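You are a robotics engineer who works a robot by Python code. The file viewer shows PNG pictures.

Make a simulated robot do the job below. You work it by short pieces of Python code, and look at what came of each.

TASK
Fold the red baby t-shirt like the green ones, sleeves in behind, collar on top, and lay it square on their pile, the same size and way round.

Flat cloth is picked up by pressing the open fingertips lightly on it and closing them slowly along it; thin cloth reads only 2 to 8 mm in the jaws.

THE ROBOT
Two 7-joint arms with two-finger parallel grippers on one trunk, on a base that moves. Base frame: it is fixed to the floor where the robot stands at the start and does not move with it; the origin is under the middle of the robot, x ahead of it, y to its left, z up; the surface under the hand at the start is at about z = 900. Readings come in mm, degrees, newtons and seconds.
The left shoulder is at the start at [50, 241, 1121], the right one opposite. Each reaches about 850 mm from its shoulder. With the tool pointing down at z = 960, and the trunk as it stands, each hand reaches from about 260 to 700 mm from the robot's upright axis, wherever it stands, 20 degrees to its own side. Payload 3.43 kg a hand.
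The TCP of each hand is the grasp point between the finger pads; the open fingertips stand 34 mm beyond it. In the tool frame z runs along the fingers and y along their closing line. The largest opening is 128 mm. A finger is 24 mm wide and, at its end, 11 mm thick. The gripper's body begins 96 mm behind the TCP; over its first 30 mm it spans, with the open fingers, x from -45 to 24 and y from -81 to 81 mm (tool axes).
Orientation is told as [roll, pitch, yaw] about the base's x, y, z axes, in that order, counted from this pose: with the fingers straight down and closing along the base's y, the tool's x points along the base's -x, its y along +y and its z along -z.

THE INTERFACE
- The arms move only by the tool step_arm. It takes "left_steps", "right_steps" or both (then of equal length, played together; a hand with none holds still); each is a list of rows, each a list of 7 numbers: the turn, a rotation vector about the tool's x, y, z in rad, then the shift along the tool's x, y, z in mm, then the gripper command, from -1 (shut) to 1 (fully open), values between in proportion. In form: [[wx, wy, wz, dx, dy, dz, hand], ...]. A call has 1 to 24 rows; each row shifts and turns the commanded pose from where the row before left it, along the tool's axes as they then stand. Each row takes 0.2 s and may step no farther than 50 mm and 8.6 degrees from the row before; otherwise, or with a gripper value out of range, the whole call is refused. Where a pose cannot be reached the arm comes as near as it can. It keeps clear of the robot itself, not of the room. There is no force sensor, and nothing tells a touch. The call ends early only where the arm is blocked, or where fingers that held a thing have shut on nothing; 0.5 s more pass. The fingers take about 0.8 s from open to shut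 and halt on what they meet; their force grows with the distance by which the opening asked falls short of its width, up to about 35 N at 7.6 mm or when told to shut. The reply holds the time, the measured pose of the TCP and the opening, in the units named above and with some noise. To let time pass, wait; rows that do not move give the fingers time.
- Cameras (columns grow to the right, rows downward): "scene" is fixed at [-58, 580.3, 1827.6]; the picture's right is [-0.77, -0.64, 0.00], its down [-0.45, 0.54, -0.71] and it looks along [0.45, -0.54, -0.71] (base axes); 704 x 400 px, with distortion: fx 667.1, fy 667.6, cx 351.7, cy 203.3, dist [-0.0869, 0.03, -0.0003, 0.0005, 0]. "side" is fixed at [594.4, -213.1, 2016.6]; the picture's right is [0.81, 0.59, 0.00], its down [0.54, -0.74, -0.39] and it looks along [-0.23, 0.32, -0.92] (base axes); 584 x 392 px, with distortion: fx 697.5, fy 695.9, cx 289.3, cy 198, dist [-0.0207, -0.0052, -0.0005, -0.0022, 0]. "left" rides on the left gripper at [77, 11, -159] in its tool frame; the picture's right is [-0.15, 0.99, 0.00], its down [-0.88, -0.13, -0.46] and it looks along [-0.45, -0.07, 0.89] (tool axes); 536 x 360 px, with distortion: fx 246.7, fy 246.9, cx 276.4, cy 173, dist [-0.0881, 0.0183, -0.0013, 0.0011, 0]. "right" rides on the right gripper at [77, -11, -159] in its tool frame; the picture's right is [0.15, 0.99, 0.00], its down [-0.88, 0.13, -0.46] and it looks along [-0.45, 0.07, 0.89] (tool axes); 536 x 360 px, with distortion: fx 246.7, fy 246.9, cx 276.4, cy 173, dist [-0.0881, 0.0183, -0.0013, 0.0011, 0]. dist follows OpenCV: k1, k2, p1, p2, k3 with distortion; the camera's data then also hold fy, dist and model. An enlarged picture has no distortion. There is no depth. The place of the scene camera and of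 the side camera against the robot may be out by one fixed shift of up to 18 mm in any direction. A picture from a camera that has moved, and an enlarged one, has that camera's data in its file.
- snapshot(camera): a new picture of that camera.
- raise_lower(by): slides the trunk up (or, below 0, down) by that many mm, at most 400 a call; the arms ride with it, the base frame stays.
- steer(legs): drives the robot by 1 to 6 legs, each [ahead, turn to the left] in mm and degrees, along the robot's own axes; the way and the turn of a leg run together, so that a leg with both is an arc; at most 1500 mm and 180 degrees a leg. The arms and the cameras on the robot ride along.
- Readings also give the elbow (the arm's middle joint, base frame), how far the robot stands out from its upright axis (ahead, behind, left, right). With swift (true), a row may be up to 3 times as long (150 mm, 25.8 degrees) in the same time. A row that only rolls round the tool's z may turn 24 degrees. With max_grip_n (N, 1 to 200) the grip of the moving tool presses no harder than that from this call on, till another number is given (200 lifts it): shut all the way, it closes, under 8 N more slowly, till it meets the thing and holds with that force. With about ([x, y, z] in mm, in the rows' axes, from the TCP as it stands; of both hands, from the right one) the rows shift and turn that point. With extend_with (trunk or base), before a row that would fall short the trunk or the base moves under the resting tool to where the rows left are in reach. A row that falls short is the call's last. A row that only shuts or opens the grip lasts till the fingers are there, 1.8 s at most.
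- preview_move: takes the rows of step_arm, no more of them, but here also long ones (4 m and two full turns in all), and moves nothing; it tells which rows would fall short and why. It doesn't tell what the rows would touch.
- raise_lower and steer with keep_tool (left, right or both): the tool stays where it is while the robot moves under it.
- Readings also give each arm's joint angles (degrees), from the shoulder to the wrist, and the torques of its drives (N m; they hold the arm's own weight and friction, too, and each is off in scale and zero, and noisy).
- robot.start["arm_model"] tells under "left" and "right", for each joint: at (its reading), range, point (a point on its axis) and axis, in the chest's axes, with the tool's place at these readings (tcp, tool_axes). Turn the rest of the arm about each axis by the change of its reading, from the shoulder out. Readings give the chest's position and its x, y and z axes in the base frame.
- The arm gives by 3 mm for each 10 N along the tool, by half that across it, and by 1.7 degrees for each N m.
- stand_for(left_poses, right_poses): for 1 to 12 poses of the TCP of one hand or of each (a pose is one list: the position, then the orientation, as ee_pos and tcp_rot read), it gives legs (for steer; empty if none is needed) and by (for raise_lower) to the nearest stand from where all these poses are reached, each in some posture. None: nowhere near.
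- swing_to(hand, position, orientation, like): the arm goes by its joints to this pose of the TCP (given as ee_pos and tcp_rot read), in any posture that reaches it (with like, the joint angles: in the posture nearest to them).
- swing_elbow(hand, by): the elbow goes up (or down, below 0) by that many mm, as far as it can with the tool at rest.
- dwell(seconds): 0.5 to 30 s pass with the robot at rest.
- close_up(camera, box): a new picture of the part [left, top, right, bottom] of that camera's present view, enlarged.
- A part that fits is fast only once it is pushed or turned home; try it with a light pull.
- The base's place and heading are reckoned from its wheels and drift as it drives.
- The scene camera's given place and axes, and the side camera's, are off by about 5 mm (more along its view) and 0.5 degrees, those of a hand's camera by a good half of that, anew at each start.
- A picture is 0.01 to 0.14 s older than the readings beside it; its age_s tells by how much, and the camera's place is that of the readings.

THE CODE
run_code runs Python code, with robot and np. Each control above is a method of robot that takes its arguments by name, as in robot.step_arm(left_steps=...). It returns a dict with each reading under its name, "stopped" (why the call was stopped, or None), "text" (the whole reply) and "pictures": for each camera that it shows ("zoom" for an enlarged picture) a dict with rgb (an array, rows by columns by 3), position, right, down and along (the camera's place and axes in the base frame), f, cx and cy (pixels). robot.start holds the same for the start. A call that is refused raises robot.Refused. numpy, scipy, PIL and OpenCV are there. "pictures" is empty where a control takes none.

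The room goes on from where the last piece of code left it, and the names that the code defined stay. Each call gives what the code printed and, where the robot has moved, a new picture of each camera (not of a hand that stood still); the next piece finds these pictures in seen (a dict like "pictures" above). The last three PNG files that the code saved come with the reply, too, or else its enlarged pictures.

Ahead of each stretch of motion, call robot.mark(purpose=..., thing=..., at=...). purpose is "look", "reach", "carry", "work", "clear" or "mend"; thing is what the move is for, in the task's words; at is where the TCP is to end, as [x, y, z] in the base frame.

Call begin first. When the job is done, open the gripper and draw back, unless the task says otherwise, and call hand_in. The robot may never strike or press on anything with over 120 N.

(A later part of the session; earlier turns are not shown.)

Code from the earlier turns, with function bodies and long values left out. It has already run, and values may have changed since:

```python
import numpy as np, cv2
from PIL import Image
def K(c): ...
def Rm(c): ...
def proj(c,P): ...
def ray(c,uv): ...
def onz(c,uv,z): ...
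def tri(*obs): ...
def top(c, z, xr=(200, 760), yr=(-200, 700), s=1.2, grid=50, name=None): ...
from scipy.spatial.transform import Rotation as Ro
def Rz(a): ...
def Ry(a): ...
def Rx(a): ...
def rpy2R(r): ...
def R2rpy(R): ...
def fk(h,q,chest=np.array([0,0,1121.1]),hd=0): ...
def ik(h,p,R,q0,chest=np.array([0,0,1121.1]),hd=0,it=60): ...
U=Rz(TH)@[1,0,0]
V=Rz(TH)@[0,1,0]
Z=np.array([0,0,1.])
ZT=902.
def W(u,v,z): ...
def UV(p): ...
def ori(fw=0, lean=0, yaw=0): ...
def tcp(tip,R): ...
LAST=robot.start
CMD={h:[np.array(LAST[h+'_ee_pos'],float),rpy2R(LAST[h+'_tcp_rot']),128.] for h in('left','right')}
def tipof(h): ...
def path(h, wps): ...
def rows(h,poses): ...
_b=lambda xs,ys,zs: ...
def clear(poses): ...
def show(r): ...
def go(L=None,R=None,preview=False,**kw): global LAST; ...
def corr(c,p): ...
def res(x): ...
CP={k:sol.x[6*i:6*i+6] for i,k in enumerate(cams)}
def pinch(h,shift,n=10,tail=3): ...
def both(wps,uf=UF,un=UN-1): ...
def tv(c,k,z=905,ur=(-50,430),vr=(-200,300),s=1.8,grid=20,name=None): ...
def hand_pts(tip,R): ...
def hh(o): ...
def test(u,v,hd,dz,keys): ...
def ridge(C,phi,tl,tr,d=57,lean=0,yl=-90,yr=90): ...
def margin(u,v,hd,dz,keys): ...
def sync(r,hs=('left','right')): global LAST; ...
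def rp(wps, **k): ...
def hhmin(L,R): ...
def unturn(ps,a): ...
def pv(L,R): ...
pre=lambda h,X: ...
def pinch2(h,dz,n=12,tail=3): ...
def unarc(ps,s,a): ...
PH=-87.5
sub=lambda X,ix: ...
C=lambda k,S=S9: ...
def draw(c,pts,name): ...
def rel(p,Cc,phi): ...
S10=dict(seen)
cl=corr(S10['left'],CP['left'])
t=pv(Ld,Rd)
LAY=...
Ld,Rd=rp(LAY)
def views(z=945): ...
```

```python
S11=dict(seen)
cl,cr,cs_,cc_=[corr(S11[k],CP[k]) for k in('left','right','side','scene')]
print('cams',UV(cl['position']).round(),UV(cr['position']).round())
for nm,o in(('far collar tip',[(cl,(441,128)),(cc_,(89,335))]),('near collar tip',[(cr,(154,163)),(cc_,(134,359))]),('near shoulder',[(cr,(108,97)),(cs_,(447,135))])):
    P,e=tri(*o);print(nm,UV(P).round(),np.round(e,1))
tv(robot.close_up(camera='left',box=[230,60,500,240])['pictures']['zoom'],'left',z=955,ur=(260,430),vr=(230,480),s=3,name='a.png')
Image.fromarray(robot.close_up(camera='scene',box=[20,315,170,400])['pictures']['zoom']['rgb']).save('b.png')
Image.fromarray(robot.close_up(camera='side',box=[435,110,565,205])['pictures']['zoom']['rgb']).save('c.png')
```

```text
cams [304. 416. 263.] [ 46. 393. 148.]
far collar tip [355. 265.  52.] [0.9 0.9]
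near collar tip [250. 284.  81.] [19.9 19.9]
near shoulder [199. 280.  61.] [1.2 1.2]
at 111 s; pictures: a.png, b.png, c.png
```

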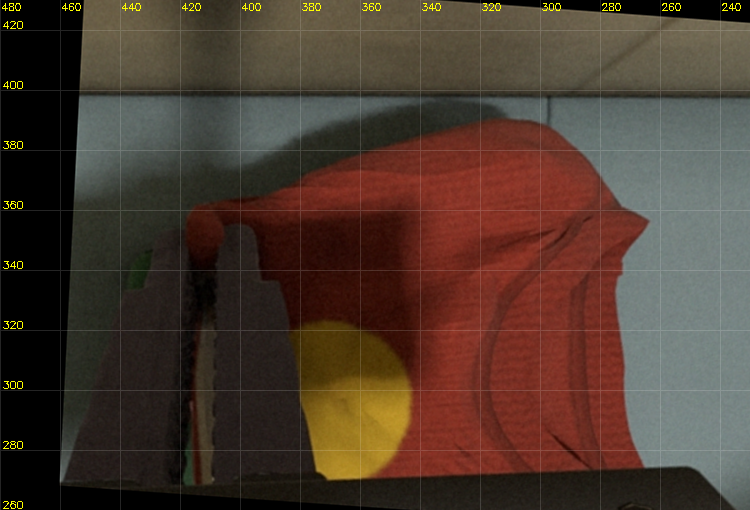

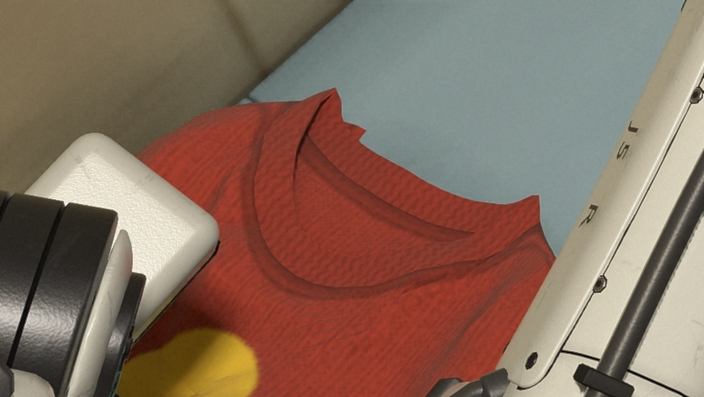

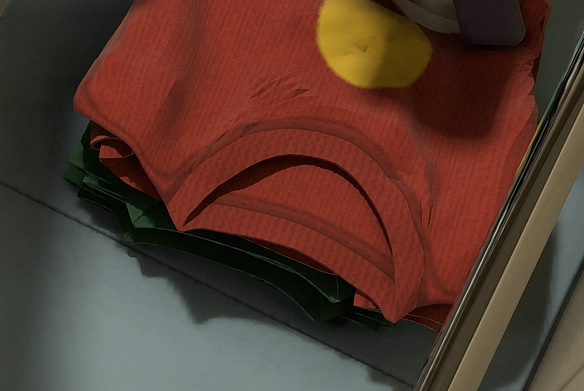

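```python
BK=[(0,(280,408,54),PH,32,42,0,5),(4,(279,384,86),PH,32,42,0,8),(8,(274,340,138),PH,26,36,0,11),(12,(264,292,184),PH,19,29,0,11),(16,(240,248,208),PH-1,13,23,0,8),(21,(188,212,204),-90,9,19,0,4)]
Lb,Rb=rp(BK);print(clear(Lb),hhmin(Lb,Rb),pv(Lb,Rb))
BC=np.array([9.5,277.4,0.])
DN=[(0,(188,212,204),-90,9,19,0,4),(3,(186,204,160),-90,9,19,0,0),(6,(186,160,148),-90,9,19,0,-4),(9,(186,110,118),-90,9,19,0,-5),(13,(186,55,62),-90,9,19,0,-5),(17,(186,8,26),-90,9,19,0,-3)]
Ln,Rn=rp(DN)
for a in(-16,-20,-24): print(a,pv(sub(Lb,[3,7,11,15,20])+unturn(Ln,a),sub(Rb,[3,7,11,15,20])+unturn(Rn,a)))
```

```text
(20, 61) 27 every row is in reach
-16 left hand would fall short: row 19, 20, 21, 22 (row 19: the arm would meet the robot's body; short by 11.0 mm and 0.0 degrees; no clear posture reaches the last pose from here; it does with the tool turned by [-28.0, -11.0, -5.0] degrees about the base axes; with extend_with the robot looks for a place from which the rows are in reach)
-20 left hand would fall short: row 22 (row 22: the arm would meet the robot's body; short by 9.0 mm and 1.0 degrees; no clear posture reaches the last pose from here; it does with the tool turned by [-13.0, -6.0, -2.0] degrees about the base axes; with extend_with the robot looks for a place from which the rows are in reach)
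-24 every row is in reach
at 114 s; pictures: scene, side
```

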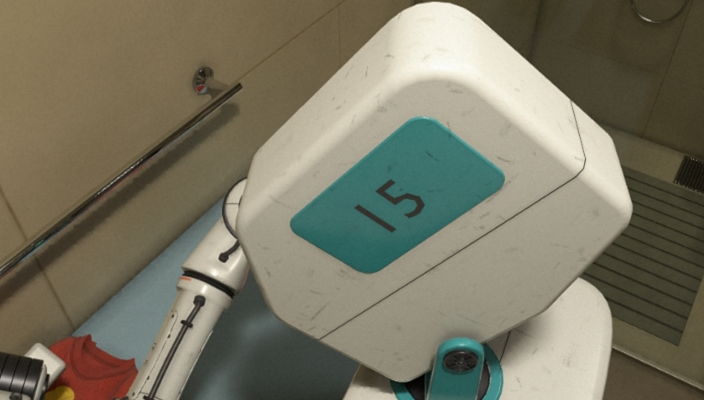

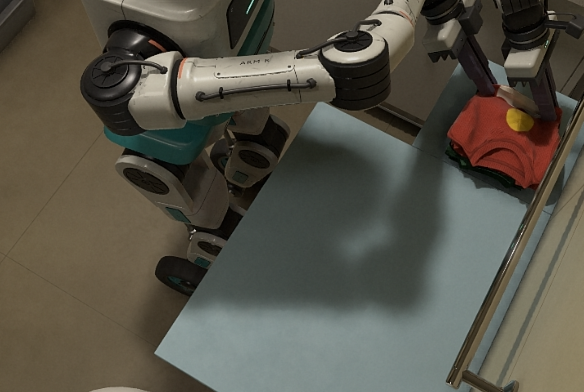

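```python
robot.mark(purpose='mend',thing='red t-shirt, back to the table because its shoulders spread too wide',at=Ln[-1][0].tolist())
r=go(Lb,Rb)
if not r['stopped']:
    r=robot.steer(legs=[[0,-26]],keep_tool='both');sync(r)
_=robot.close_up(camera='side',box=[330,60,584,260]);_=robot.close_up(camera='right',box=[180,20,440,195]);_=robot.close_up(camera='left',box=[150,60,390,220])
```

```text
left tip uvz [247.4 212.6 203.9] err [ 0.7  0.7 -0.2] rot err [-0.1 -0.  -0.3] w 7.0 q [114.0, -3.0, -95.0, 60.0, 109.0, -88.0, -126.0] tq [10.29, 2.27, 4.16, -2.07, -0.15, 0.15, -0.1]
right tip uvz [133.5 211.6 205.1] err [-0.7 -0.4  0.6] rot err [-0.2  0.   0.2] w 4.7 q [117.0, 20.0, -88.0, 111.0, 100.0, -99.0, 98.0] tq [11.22, 0.04, 5.37, -3.25, -0.12, -0.05, -0.03]
t 119.1 stopped None chest [10.1, 276.4, 1207.6] base [9.0, 278.2, 15.4]
left tip uvz [247.3 216.8 204.4] err [0. 0. 0.] rot err [0. 0. 0.] w 7.0 q [119.0, 36.0, -100.0, 94.0, 107.0, -90.0, -106.0] tq [9.06, -1.48, 4.96, -1.55, -0.24, 0.11, -0.11]
right tip uvz [133.8 215.3 204.6] err [0. 0. 0.] rot err [0. 0. 0.] w 4.7 q [115.0, -7.0, -85.0, 88.0, 96.0, -93.0, 79.0] tq [12.04, 2.98, 5.86, -3.13, -0.21, 0.17, 0.03]
t 123.6 stopped None chest [10.1, 276.4, 1207.1] base [8.9, 278.2, -10.0]
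at 124 s; pictures: scene, right, left, side, 178_zoom.png, 179_zoom.png, 180_zoom.png
```

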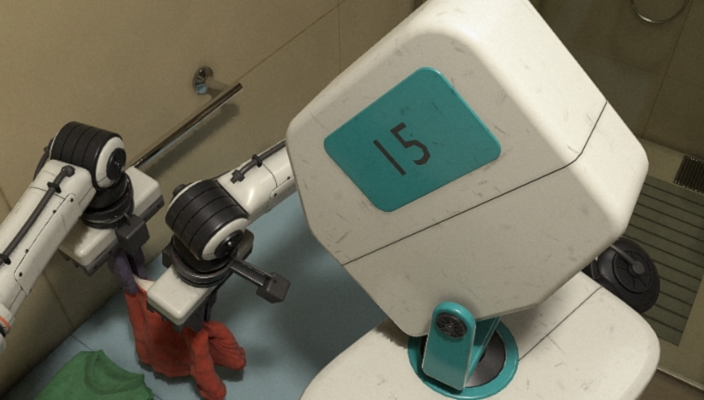

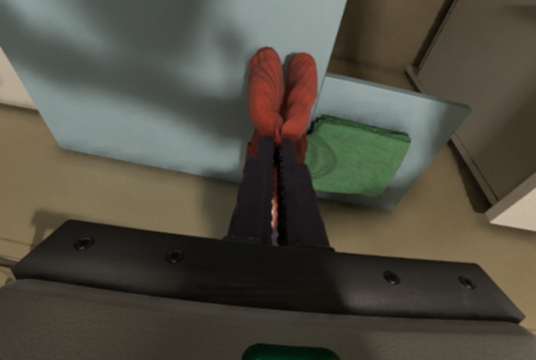

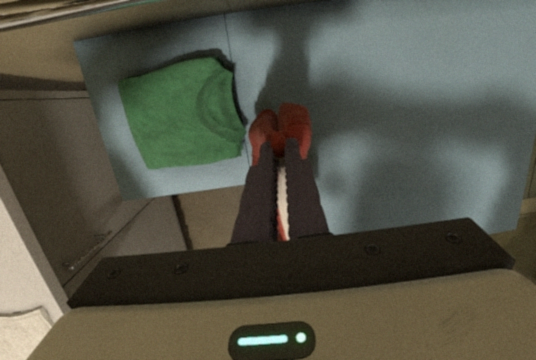

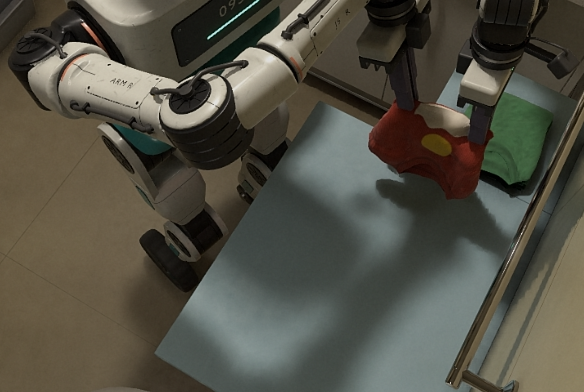

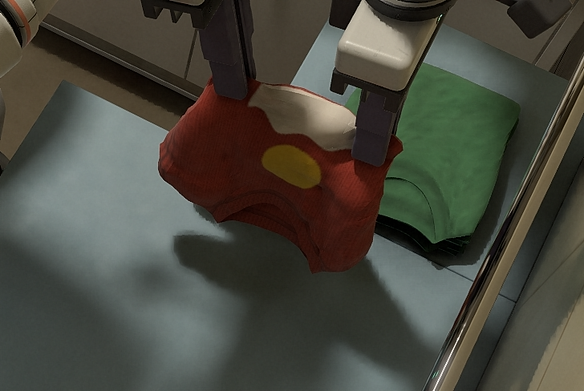

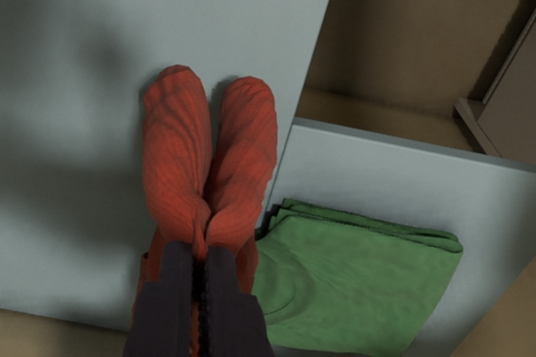

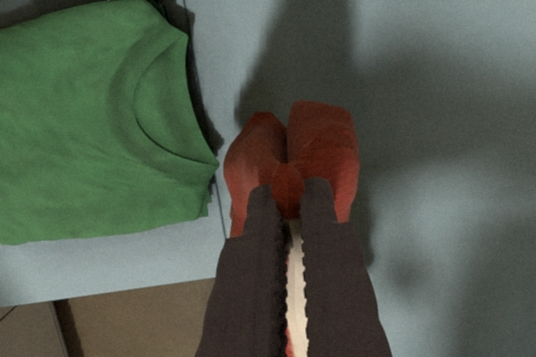

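```python
DN=[(0,(188,216,204),-90,9,19,0,4),(4,(186,206,160),-90,9,19,0,1),(7,(186,170,144),-90,9,19,0,-3),(10,(186,122,114),-90,9,19,0,-5),(14,(186,66,62),-90,9,19,0,-5),(18,(186,22,28),-90,9,19,0,-3),(20,(186,10,22),-90,9,19,0,-2)]
Ln,Rn=rp(DN);t=pv(Ln,Rn);print(t)
if t.startswith('every'):
    r=go(Ln,Rn)
    tv(robot.close_up(camera='side',box=[280,130,500,330])['pictures']['zoom'],'side',z=920,ur=(50,330),vr=(-40,260),s=2.8,name='a.png')
    Image.fromarray(robot.close_up(camera='right',box=[220,40,500,230])['pictures']['zoom']['rgb']).save('b.png')
    Image.fromarray(robot.close_up(camera='left',box=[50,60,330,250])['pictures']['zoom']['rgb']).save('c.png')
```

```text
every row is in reach
left tip uvz [244.5  10.5  21.8] err [-0.3  0.4 -0.4] rot err [ 0.1 -0.3  0.1] w 7.0 q [96.0, -7.0, -106.0, 55.0, 96.0, -80.0, -102.0] tq [11.09, -0.08, 3.42, -1.44, -0.22, 0.07, -0.09]
right tip uvz [132.3  10.8  22.4] err [-0.1  0.8 -0.2] rot err [ 0.  -0.2  0.2] w 4.5 q [95.0, 34.0, -102.0, 118.0, 72.0, -72.0, 72.0] tq [12.58, 0.53, 6.14, -1.08, -0.1, 0.28, -0.06]
t 128.9 stopped None chest [10.0, 276.7, 1208.7] base [8.9, 278.3, -10.0]
at 129 s; pictures: scene, right, left, side, a.png, b.png, c.png
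```

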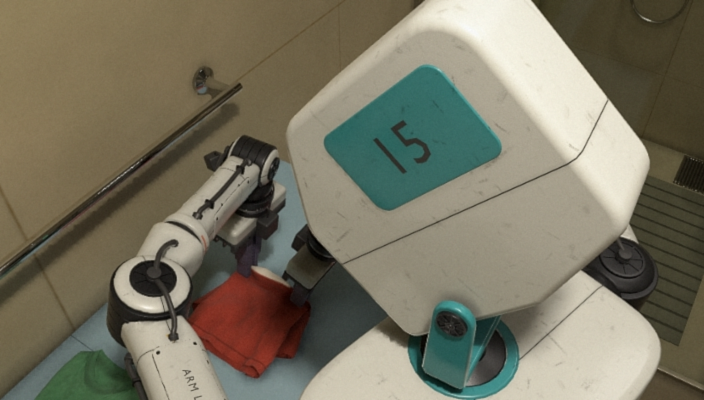

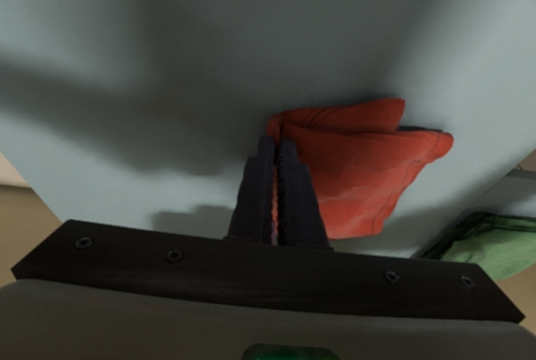

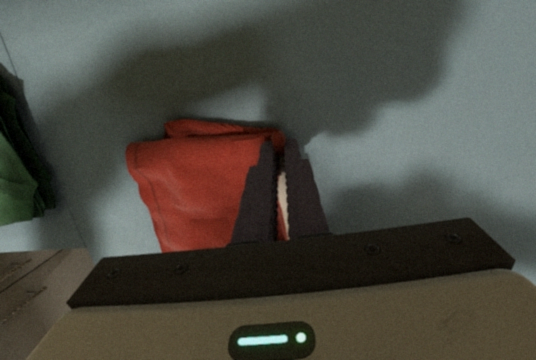

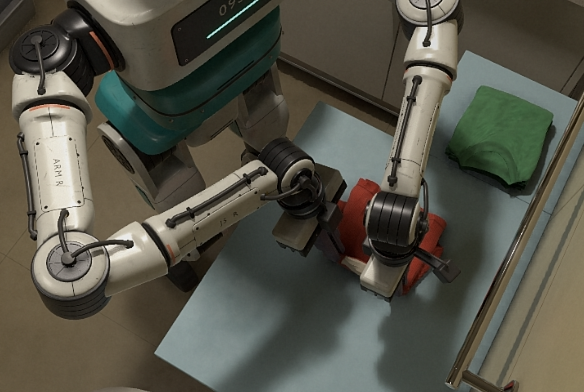

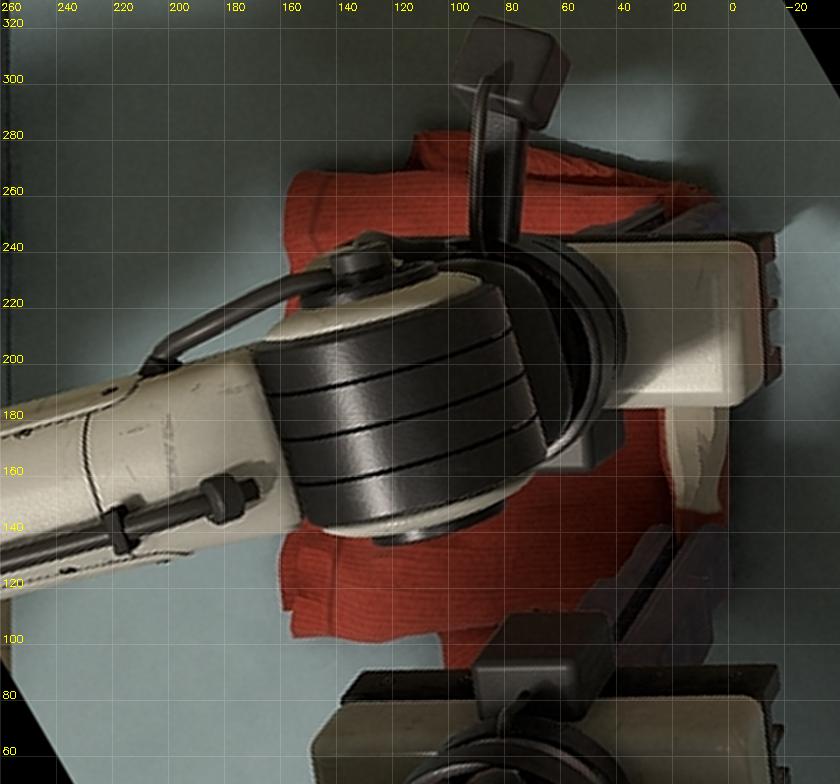

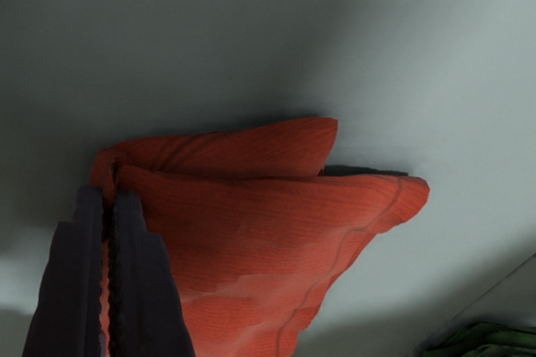

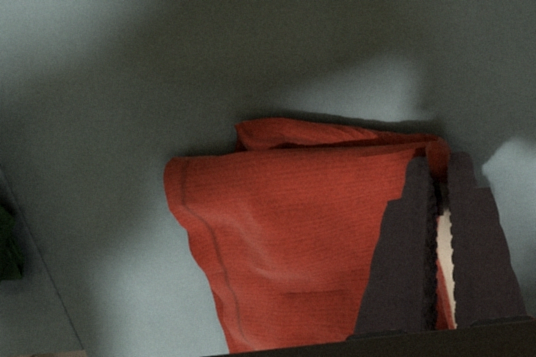

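```python
RL=[(0,(186,10,22),-90,9,19,0,-2),(1,(186,10,22),-90,9,19,18,-2),(2,(186,5,22),-90,9,19,32,-2),(3,(186,-3,22),-90,9,19,46,-1),(4,(186,-11,23),-90,9,19,50,0),(6,(186,-17,34),-90,9,19,50,0),(9,(186,0,75),-90,9,19,48,0),(14,(186,110,95),-90,8,16,44,0),(18,(186,175,80),-90,8,16,42,0)]
Lq,Rq=rp(RL);t=pv(Lq,Rq);print(t)
robot.mark(purpose='mend',thing='red t-shirt, let go of the fold and reach for its open end',at=Lq[-1][0].tolist())
if t.startswith('every'):
    r=go(Lq,Rq)
    tv(robot.close_up(camera='side',box=[280,130,500,330])['pictures']['zoom'],'side',z=920,ur=(50,330),vr=(-40,260),s=2.8,name='a.png')
    Image.fromarray(robot.close_up(camera='right',box=[40,40,340,240])['pictures']['zoom']['rgb']).save('b.png')
    Image.fromarray(robot.close_up(camera='left',box=[230,50,520,245])['pictures']['zoom']['rgb']).save('c.png')
```

```text
every row is in reach
left tip uvz [244.5 174.5  79.5] err [ 0.1 -0.7 -0.6] rot err [0.2 0.  0.1] w 41.0 q [108.0, 26.0, -106.0, 93.0, 98.0, -80.0, -99.0] tq [10.03, 0.03, 4.88, -0.87, -0.18, -0.04, -0.08]
right tip uvz [131.4 174.8  80.5] err [-0.5 -0.2  0. ] rot err [-0.1 -0.2 -0. ] w 40.9 q [102.0, 2.0, -95.0, 102.0, 85.0, -81.0, 84.0] tq [12.52, 1.59, 6.66, -1.65, -0.28, 0.26, -0.05]
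t 137.9 stopped None chest [10.1, 276.2, 1207.5] base [8.9, 278.2, -10.0]
at 138 s; pictures: scene, right, left, side, a.png, b.png, c.png
```

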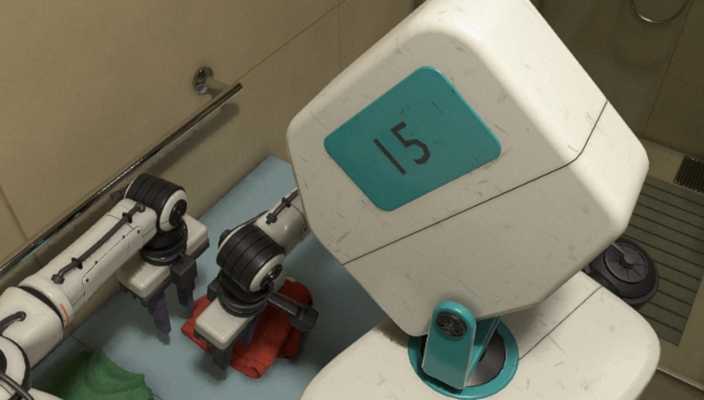

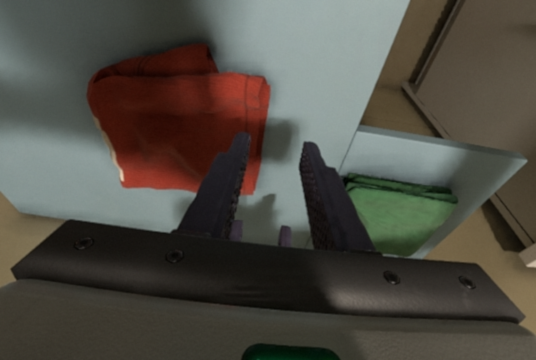

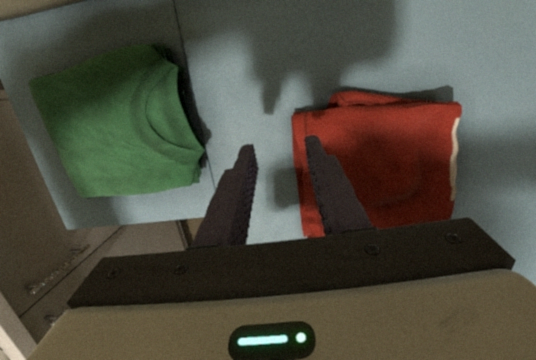

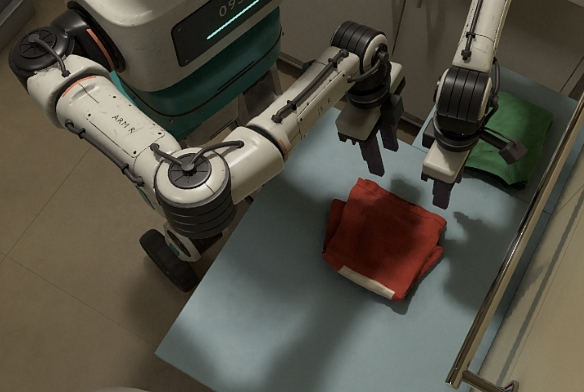

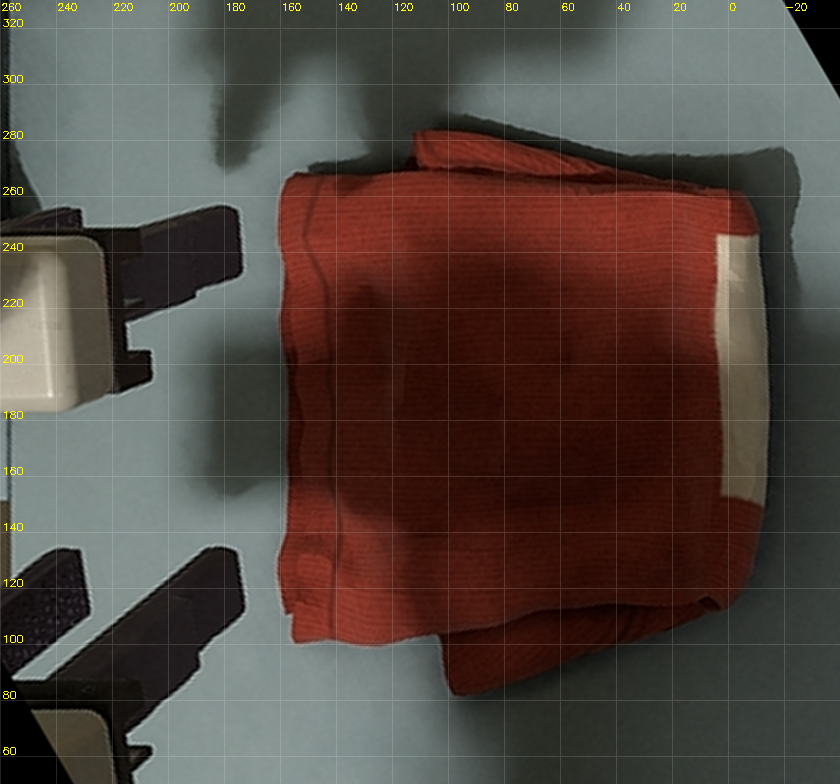

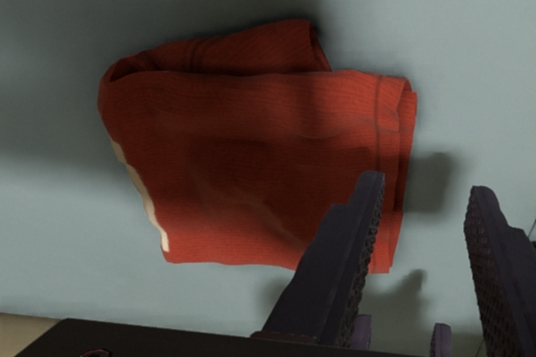

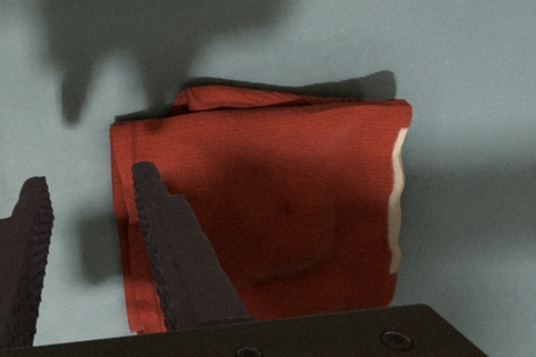

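```python
print(UV([10.1,276.2,0]).round())
def chk(wps,**k):
    L,R=rp(wps,**k);print(clear(L),hhmin(L,R),pv(L,R));return L,R
SL=[(0,(186,175,80),-90,8,16,42,0),(4,(192,120,48),-90,7,16,34,0),(7,(194,100,22),-90,7,16,30,0),(10,(194,98,3.5),-90,7,16,30,0),(11,(194,98,3.5),-90,7,16,30,0),(15,(184,133,3.5),-90,7,16,30,0),(19,(174,168,3.5),-90,7,16,30,0),(21,(172,172,26),-90,7,15,32,0),(24,(166,215,36),-90,5,13,36,0)]
Ls,Rs=chk(SL,d=57)
OP=[(0,(166,225,5),-90,5,13,0,0),(2,(166,205,80),-90,5,13,0,0),(5,(166,110,170),-90,8,16,0,0),(8,(166,-20,130),-90,12,20,0,5),(11,(166,-105,15),-90,14,22,0,5),(12,(166,-95,3),-90,14,22,0,0),(13,(166,-135,20),-90,14,22,0,10)]
Lo,Ro_=rp(OP,d=62)
for a in(-6,-10,-14,-18): print(a,pv(unturn(Lo,a),unturn(Ro_,a)))
```

```text
[-280.  208. -902.]
(23, 91) 41 every row is in reach
-6 left hand would fall short: row 12 (row 12: the arm would meet the robot's body; short by 7.0 mm and 2.0 degrees; no clear posture reaches the last pose from here; it does with the base 100.0 mm ahead and 0.0 to the left and the trunk moved by -150.0; it does with the tool turned by [-14.0, -4.0, -4.0] degrees about the base axes; with extend_with the robot looks for a place from which the rows are in reach)
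-10 every row is in reach
-14 right hand would fall short: row 1 (row 1: the arm would meet the robot's body; short by 12.0 mm and 1.0 degrees; another posture of the arm reaches the last pose; with extend_with the robot looks for a place from which the rows are in reach)
-18 right hand would fall short: row 1, 2 (row 1: the arm would meet the robot's body; short by 37.0 mm and 4.0 degrees; another posture of the arm reaches the last pose; with extend_with the robot looks for a place from which the rows are in reach)
at 138 s; pictures: scene, side
```

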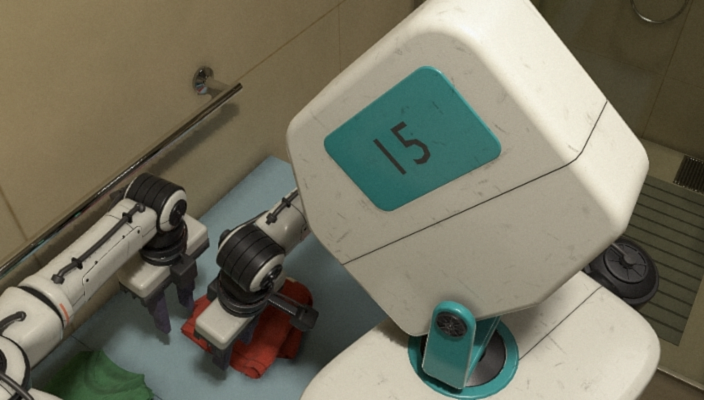

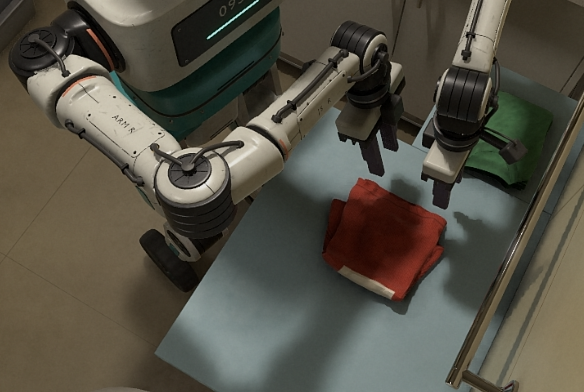

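```python
SL=[(0,(186,175,80),-90,8,16,42,0),(4,(192,120,52),-90,7,16,34,0),(7,(194,100,24),-90,7,16,30,0),(10,(194,98,4.5),-90,7,16,30,0),(11,(194,98,4.5),-90,7,16,30,0),(15,(184,133,4.5),-90,7,16,30,0),(19,(174,168,4.5),-90,7,16,30,0),(21,(173,169,30),-90,7,15,32,0),(24,(168,205,50),-90,5,13,36,0)]
Ls,Rs=rp(SL)
robot.mark(purpose='mend',thing='red t-shirt, slide it left on the table',at=Ls[18][0].tolist())
r=go(Ls,Rs)
r=robot.steer(legs=[[0,-10.5]],keep_tool='both');sync(r)
tv(robot.close_up(camera='side',box=[280,110,500,310])['pictures']['zoom'],'side',z=915,ur=(30,310),vr=(10,310),s=2.8,name='a.png')
tv(robot.close_up(camera='right',box=[60,40,400,260])['pictures']['zoom'],'right',z=912,ur=(30,310),vr=(10,310),s=2.8,name='b.png')
tv(robot.close_up(camera='left',box=[200,50,520,260])['pictures']['zoom'],'left',z=912,ur=(30,310),vr=(10,310),s=2.8,name='c.png');
```

```text
left tip uvz [225.9 205.3  49.8] err [ 0.   0.2 -0.2] rot err [0.1 0.  0. ] w 36.4 q [106.0, 32.0, -109.0, 99.0, 97.0, -78.0, -99.0] tq [9.6, -0.58, 4.89, -0.93, -0.11, 0.01, -0.03]
right tip uvz [112.8 205.1  50.6] err [-0.4 -0.1  0.3] rot err [0.2 0.  0. ] w 36.0 q [98.0, -3.0, -95.0, 99.0, 84.0, -82.0, 86.0] tq [11.99, 1.49, 6.12, -1.15, -0.23, 0.21, 0.0]
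t 143.5 stopped None chest [10.1, 276.6, 1207.8] base [8.9, 278.3, -10.0]
left tip uvz [226.1 204.6  50.1] err [0. 0. 0.] rot err [0. 0. 0.] w 36.4 q [110.0, 48.0, -112.0, 110.0, 95.0, -79.0, -94.0] tq [8.74, -2.4, 4.81, -0.37, -0.18, 0.06, -0.14]
right tip uvz [112.9 204.7  50.7] err [0. 0. 0.] rot err [0. 0. 0.] w 36.0 q [98.0, -14.0, -94.0, 90.0, 85.0, -81.0, 78.0] tq [11.32, 1.79, 6.49, -1.52, -0.21, 0.19, -0.08]
t 145.8 stopped None chest [10.1, 276.6, 1207.0] base [10.3, 275.0, -20.6]
at 146 s; pictures: scene, right, left, side, a.png, b.png, c.png
```

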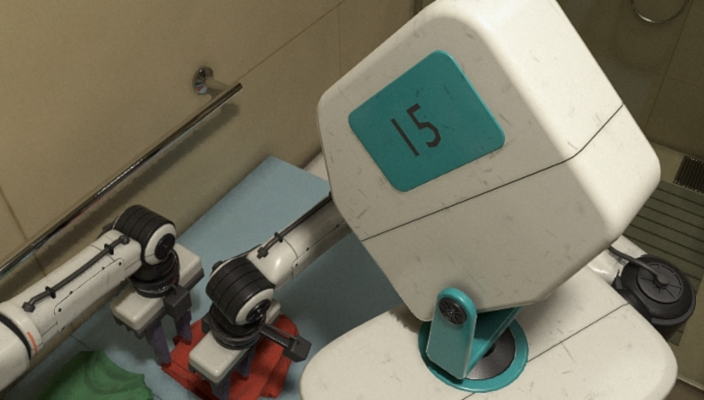

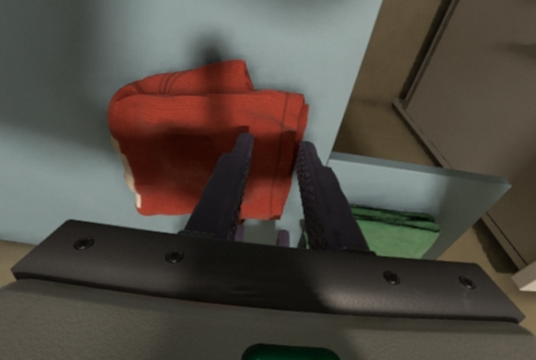

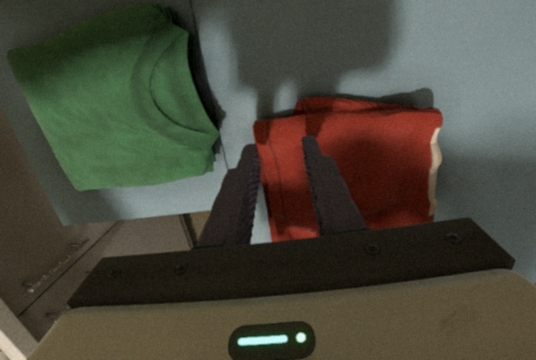

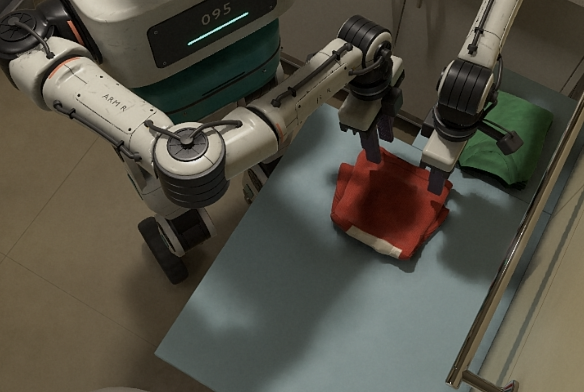

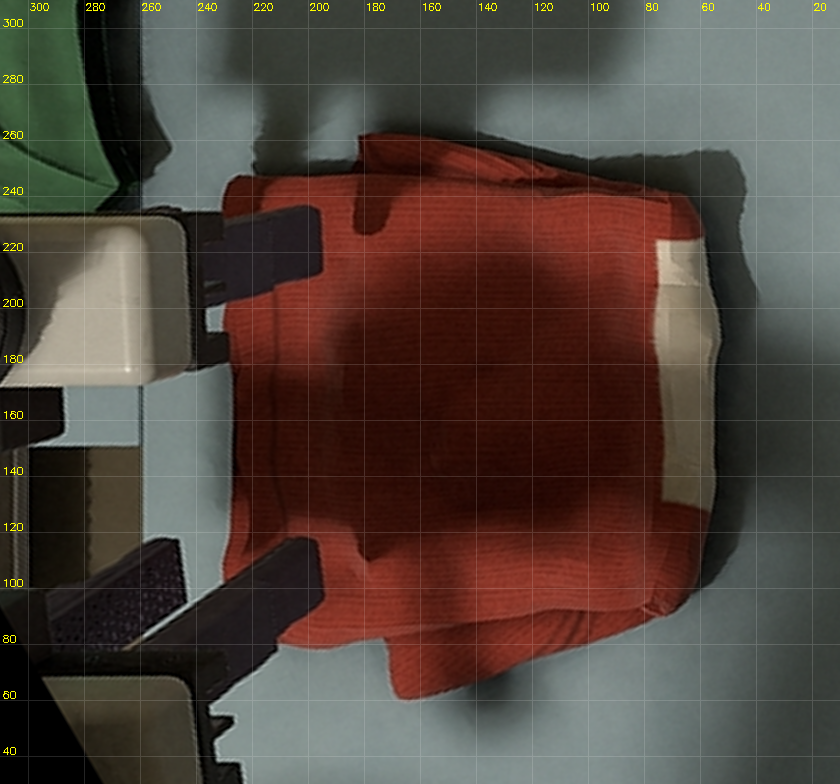

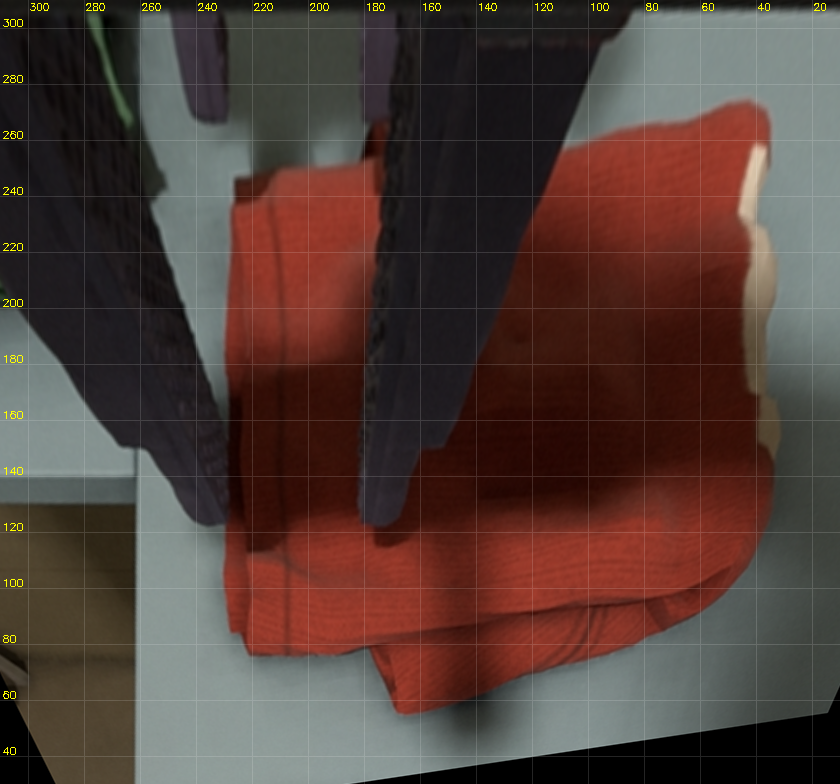

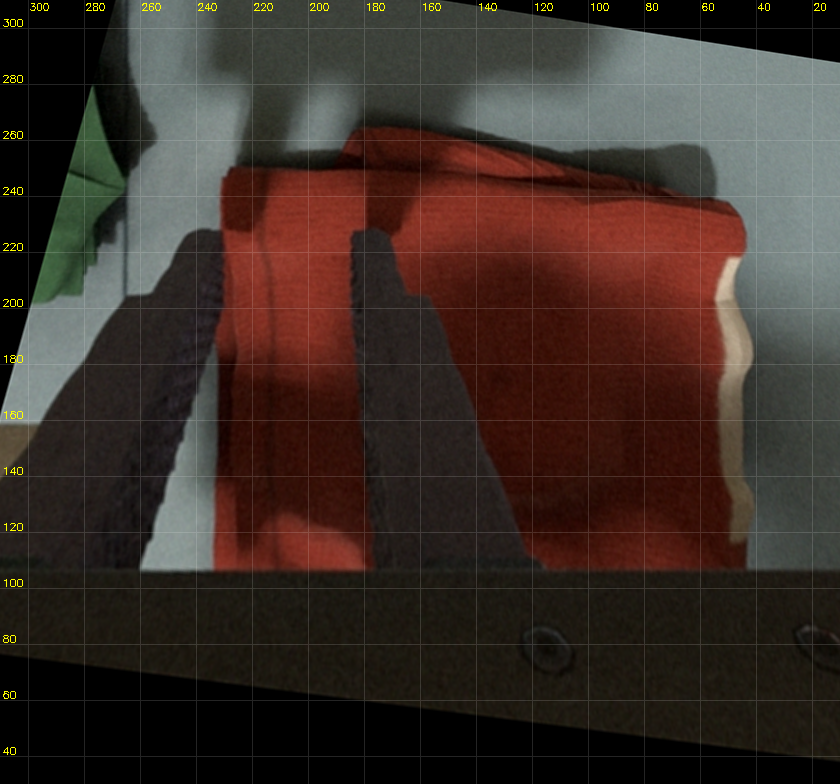

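```python
G1=[(0,(168,205,50),-90,5,13,36,0),(4,(175,224,24),-90,5,13,32,4),(7,(176,225,1.5),-90,5,13,32,6)]
Lg,Rg=chk(G1,d=55)
robot.mark(purpose='mend',thing='red t-shirt, take the hem to open the half fold',at=Lg[-1][0].tolist())
r=go(Lg,Rg)
_=robot.close_up(camera='left',box=[200,85,365,195]);_=robot.close_up(camera='right',box=[195,80,360,190])
```

```text
(38, 104) 38 right hand would fall short: row 2, 3, 4, 5, 6, 7 (row 2: the arm would meet the robot's body; short by 4.0 mm and 0.0 degrees; no clear posture reaches the last pose from here; it does with the tool turned by [14.0, 2.0, 3.0] degrees about the base axes; with extend_with the robot looks for a place from which the rows are in reach)
left tip uvz [228.6 217.5  37.6] err [ -2.2 -10.   36.2] rot err [ 3.7  0.5 -0. ] w 33.3 q [108.0, 52.0, -112.0, 112.0, 93.0, -76.0, -95.0] tq [7.89, -3.27, 4.76, -0.36, -0.16, 0.03, -0.01]
right tip uvz [118.9 215.2  40.5] err [ -3.  -12.6  38.9] rot err [ 4.1  0.4 -0.1] w 32.9 q [97.0, -18.0, -96.0, 85.0, 84.0, -82.0, 77.0] tq [11.46, 1.0, 6.07, -1.45, -0.22, 0.22, 0.01]
t 146.8 stopped None chest [10.1, 276.3, 1207.0] base [10.3, 274.9, -20.6]
at 147 s; pictures: scene, right, left, side, 208_zoom.png, 209_zoom.png
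```

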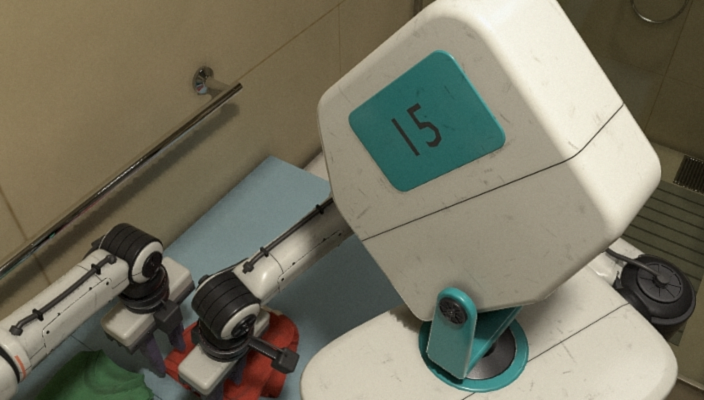

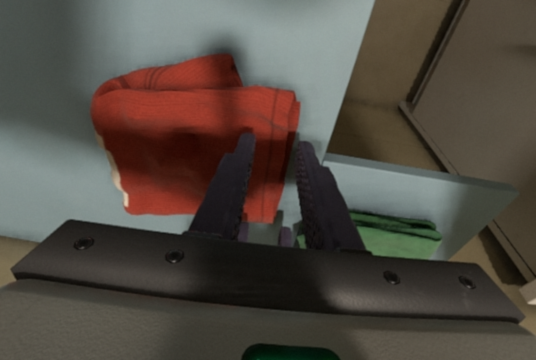

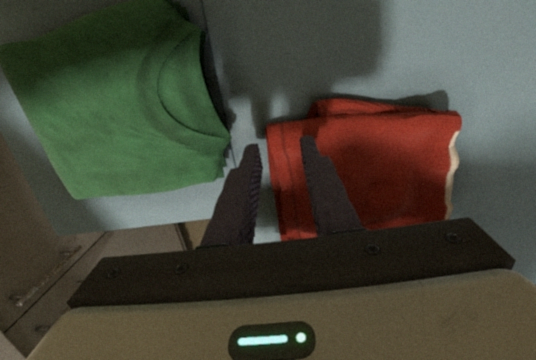

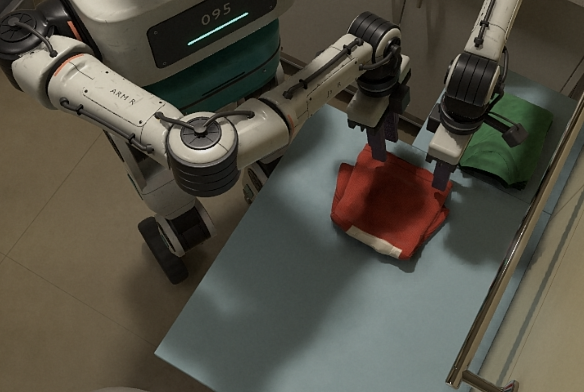

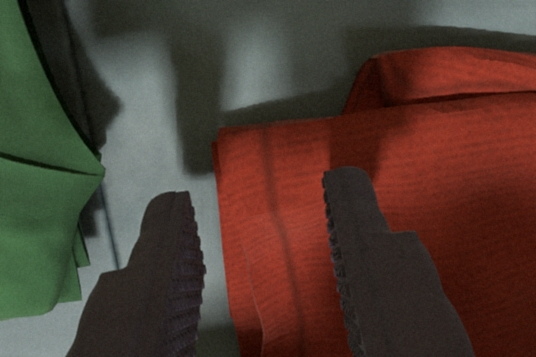

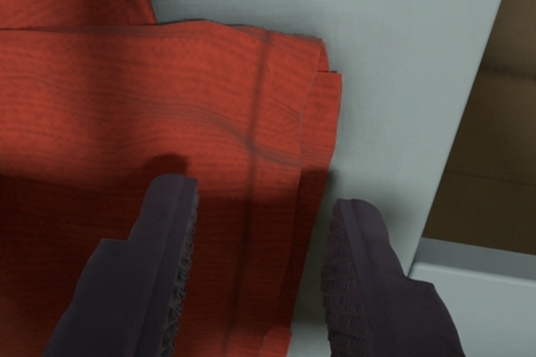

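```python
CMD['left'][2]=CMD['right'][2]=33.
sync(robot.dwell(seconds=0.5)) if False else None
for h in('left','right'): CMD[h]=[np.array(LAST[h+'_ee_pos'],float),rpy2R(LAST[h+'_tcp_rot']),33.]
up=lambda X,dz:[[p+dz*Z,R,g] for p,R,g in X]
OP=[(0,(174,215,38),-90,5,13,32,2),(1,(176,225,1.5),-90,5,13,32,6),(3,(176,196,60),-90,5,13,0,3),(5,(176,75,160),-90,8,16,0,0),(7,(176,-70,85),-90,12,20,0,5),(9,(176,-126,9),-90,14,22,0,5),(10,(176,-145,25),-90,14,22,0,8),(11,(176,-130,2),-90,14,22,0,0)]
Lo,Ro_=rp(OP,d=55)
for dz in(0,45,85,130):
    for a in(0,): print(dz,a,pv(up(unturn(Lo,a),dz),up(unturn(Ro_,a),dz))[:330])
```

```text
0 0 left hand would fall short: row 11 (row 11: the arm would meet the robot's body; short by 16.0 mm and 5.0 degrees; no clear posture reaches the last pose from here; it does with the base 100.0 mm ahead and 0.0 to the left and the trunk moved by -150.0; it does with the tool turned by [-29.0, -3.0, -7.0] degrees about the base ax
45 0 left hand would fall short: row 11 (row 11: the arm would meet the robot's body; short by 16.0 mm and 5.0 degrees; no clear posture reaches the last pose from here; it does with the base 100.0 mm ahead and 0.0 to the left and the trunk moved by -150.0; it does with the tool turned by [-14.0, -2.0, -4.0] degrees about the base ax
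85 0 left hand would fall short: row 11 (row 11: the arm would meet the robot's body; short by 19.0 mm and 6.0 degrees; no clear posture reaches the last pose from here; it does with the base 100.0 mm ahead and 0.0 to the left and the trunk moved by -150.0; it does with the tool turned by [-14.0, -2.0, -4.0] degrees about the base ax
130 0 left hand would fall short: row 11 (row 11: the arm would meet the robot's body; short by 25.0 mm and 8.0 degrees; no clear posture reaches the last pose from here; it does with the base 100.0 mm ahead and 0.0 to the left; it does with the tool turned by [-14.0, -2.0, -4.0] degrees about the base axes; with extend_with the robot
at 147 s; pictures: scene, side
```

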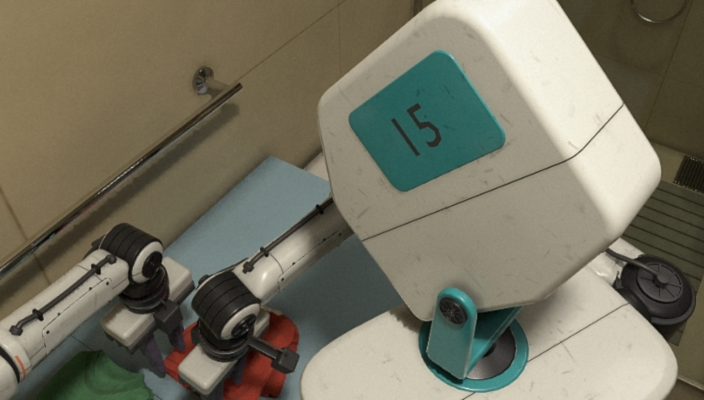

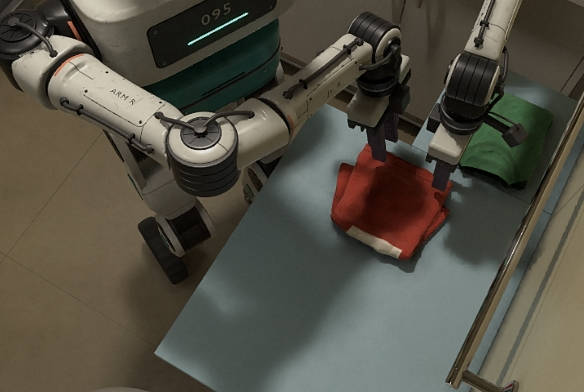

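```python
def safe(wps,**k):
    L,R=rp(wps,**k);t=pv(L,R);print(clear(L),hhmin(L,R),t)
    return go(L,R) if t.startswith('every') else None
r=robot.steer(legs=[[0,8.5]],keep_tool='both');sync(r)
r=safe([(0,(174,215,38),-90,5,13,33,2),(3,(176,225,18),-90,5,13,33,5),(6,(176,225.5,1.3),-90,5,13,33,6)],d=55)
_=robot.close_up(camera='left',box=[200,85,365,195]);_=robot.close_up(camera='right',box=[195,80,360,190])
```

```text
left tip uvz [227.9 218.3  37.5] err [0. 0. 0.] rot err [0. 0. 0.] w 33.3 q [106.0, 39.0, -110.0, 104.0, 95.0, -75.0, -99.0] tq [9.21, -1.39, 5.0, -0.48, -0.13, 0.05, -0.14]
right tip uvz [118.6 215.9  39.7] err [0. 0. 0.] rot err [0. 0. 0.] w 32.9 q [97.0, -9.0, -96.0, 93.0, 83.0, -82.0, 84.0] tq [11.83, 1.35, 6.3, -1.77, -0.23, 0.23, 0.0]
t 148.9 stopped None chest [10.1, 276.3, 1207.7] base [8.8, 277.9, -12.1]
(37, 104) 38 every row is in reach
left tip uvz [231.9 224.9   2.7] err [ 0.2 -0.6  1.4] rot err [0.1 0.1 0.1] w 33.1 q [101.0, 43.0, -111.0, 105.0, 91.0, -69.0, -100.0] tq [8.67, -1.14, 4.12, -0.09, -0.14, 0.05, -0.07]
right tip uvz [123.6 225.5   3.3] err [ 0.2 -0.1  1.7] rot err [ 0.3 -0.2 -0. ] w 32.9 q [94.0, -15.0, -101.0, 86.0, 81.0, -83.0, 84.0] tq [10.54, 0.23, 5.37, -1.21, 0.02, 0.42, 0.05]
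t 150.3 stopped None chest [9.7, 276.0, 1207.8] base [8.8, 277.9, -12.1]
at 150 s; pictures: scene, right, left, side, 219_zoom.png, 220_zoom.png
```

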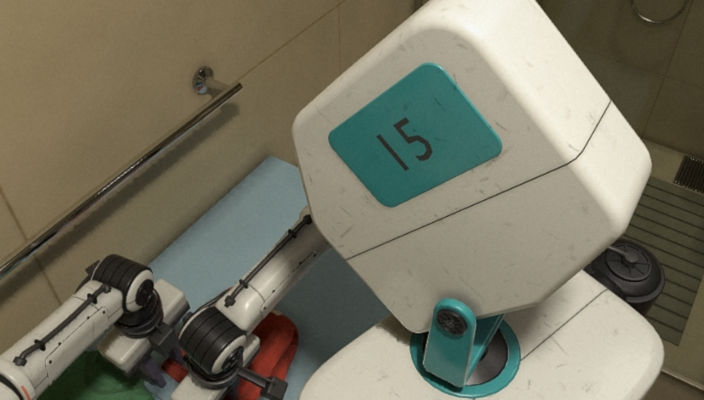

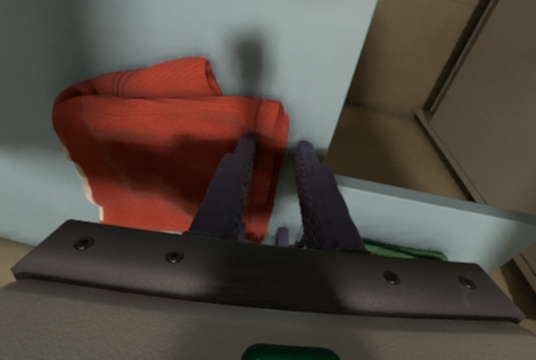

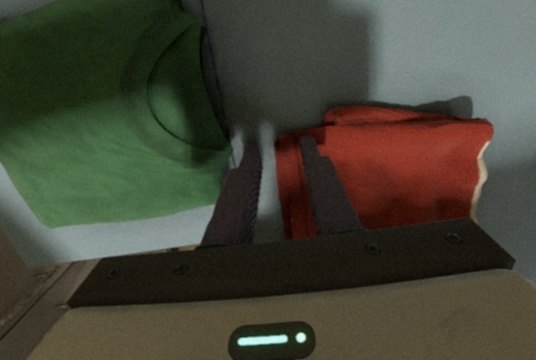

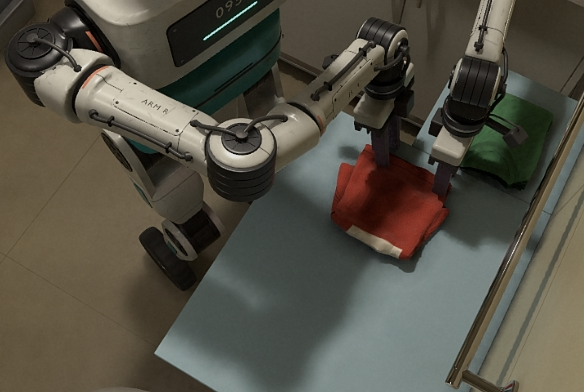

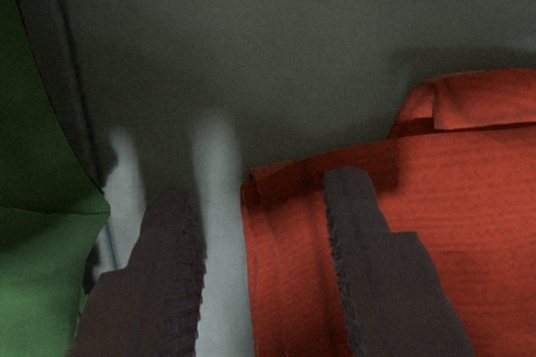

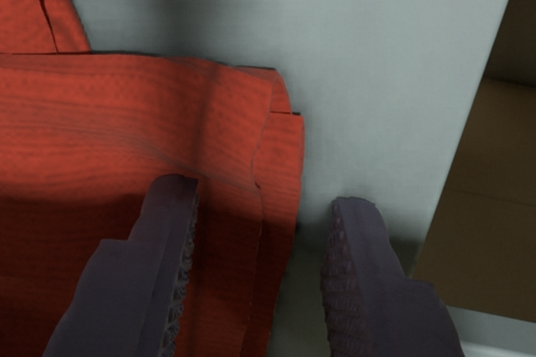

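```python
def scoop(h,sgn,dlean,dz=0.5,n=9,tail=3,g_end=5):
    # keeps the finger on the -sgn*V side still; leans toward +sgn*V about it
    p,R,g=CMD[h];y=R[:,1]*np.sign(R[:,1]@V)*sgn;piv=p+34*R[:,2]-y*g/2;o=[]
    for i in range(1,n+tail+1):
        B=Ro.from_rotvec(-sgn*U*np.radians(dlean*min(1,i/3))).as_matrix();R2=B@R
        gg=g+(g_end-g)*np.clip((i-1)/n,0,1)
        o.append([piv-dz*Z+B@y*gg/2-34*R2[:,2],R2,g*max(0,1-i/n)])
    return o
for dl in(4,2,0):
    Lc,Rc=scoop('left',1,5),scoop('right',1,dl);t=pv(Lc,Rc);print(dl,t[:200])
    if t.startswith('every'): break
r=go(Lc,Rc)
_=robot.close_up(camera='left',box=[200,85,365,195]);_=robot.close_up(camera='right',box=[195,80,360,190])
```

```text
4 every row is in reach
left tip uvz [231.6 211.3   3.2] err [-0.2 -0.3  1.1] rot err [-0.1  0.  -0.2] w 3.2 q [100.0, 45.0, -110.0, 106.0, 90.0, -64.0, -101.0] tq [8.25, -2.15, 4.62, 0.04, -0.13, 0.27, -0.08]
right tip uvz [123.  212.3   3.4] err [-0.4  0.7  1. ] rot err [0.1 0.  0.1] w 2.5 q [94.0, -16.0, -101.0, 85.0, 80.0, -87.0, 83.0] tq [11.63, 1.39, 4.9, -1.29, -0.01, -0.08, -0.06]
t 152.8 stopped None chest [9.7, 276.4, 1208.1] base [8.8, 277.9, -12.1]
at 153 s; pictures: scene, right, left, side, 224_zoom.png, 225_zoom.png
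```

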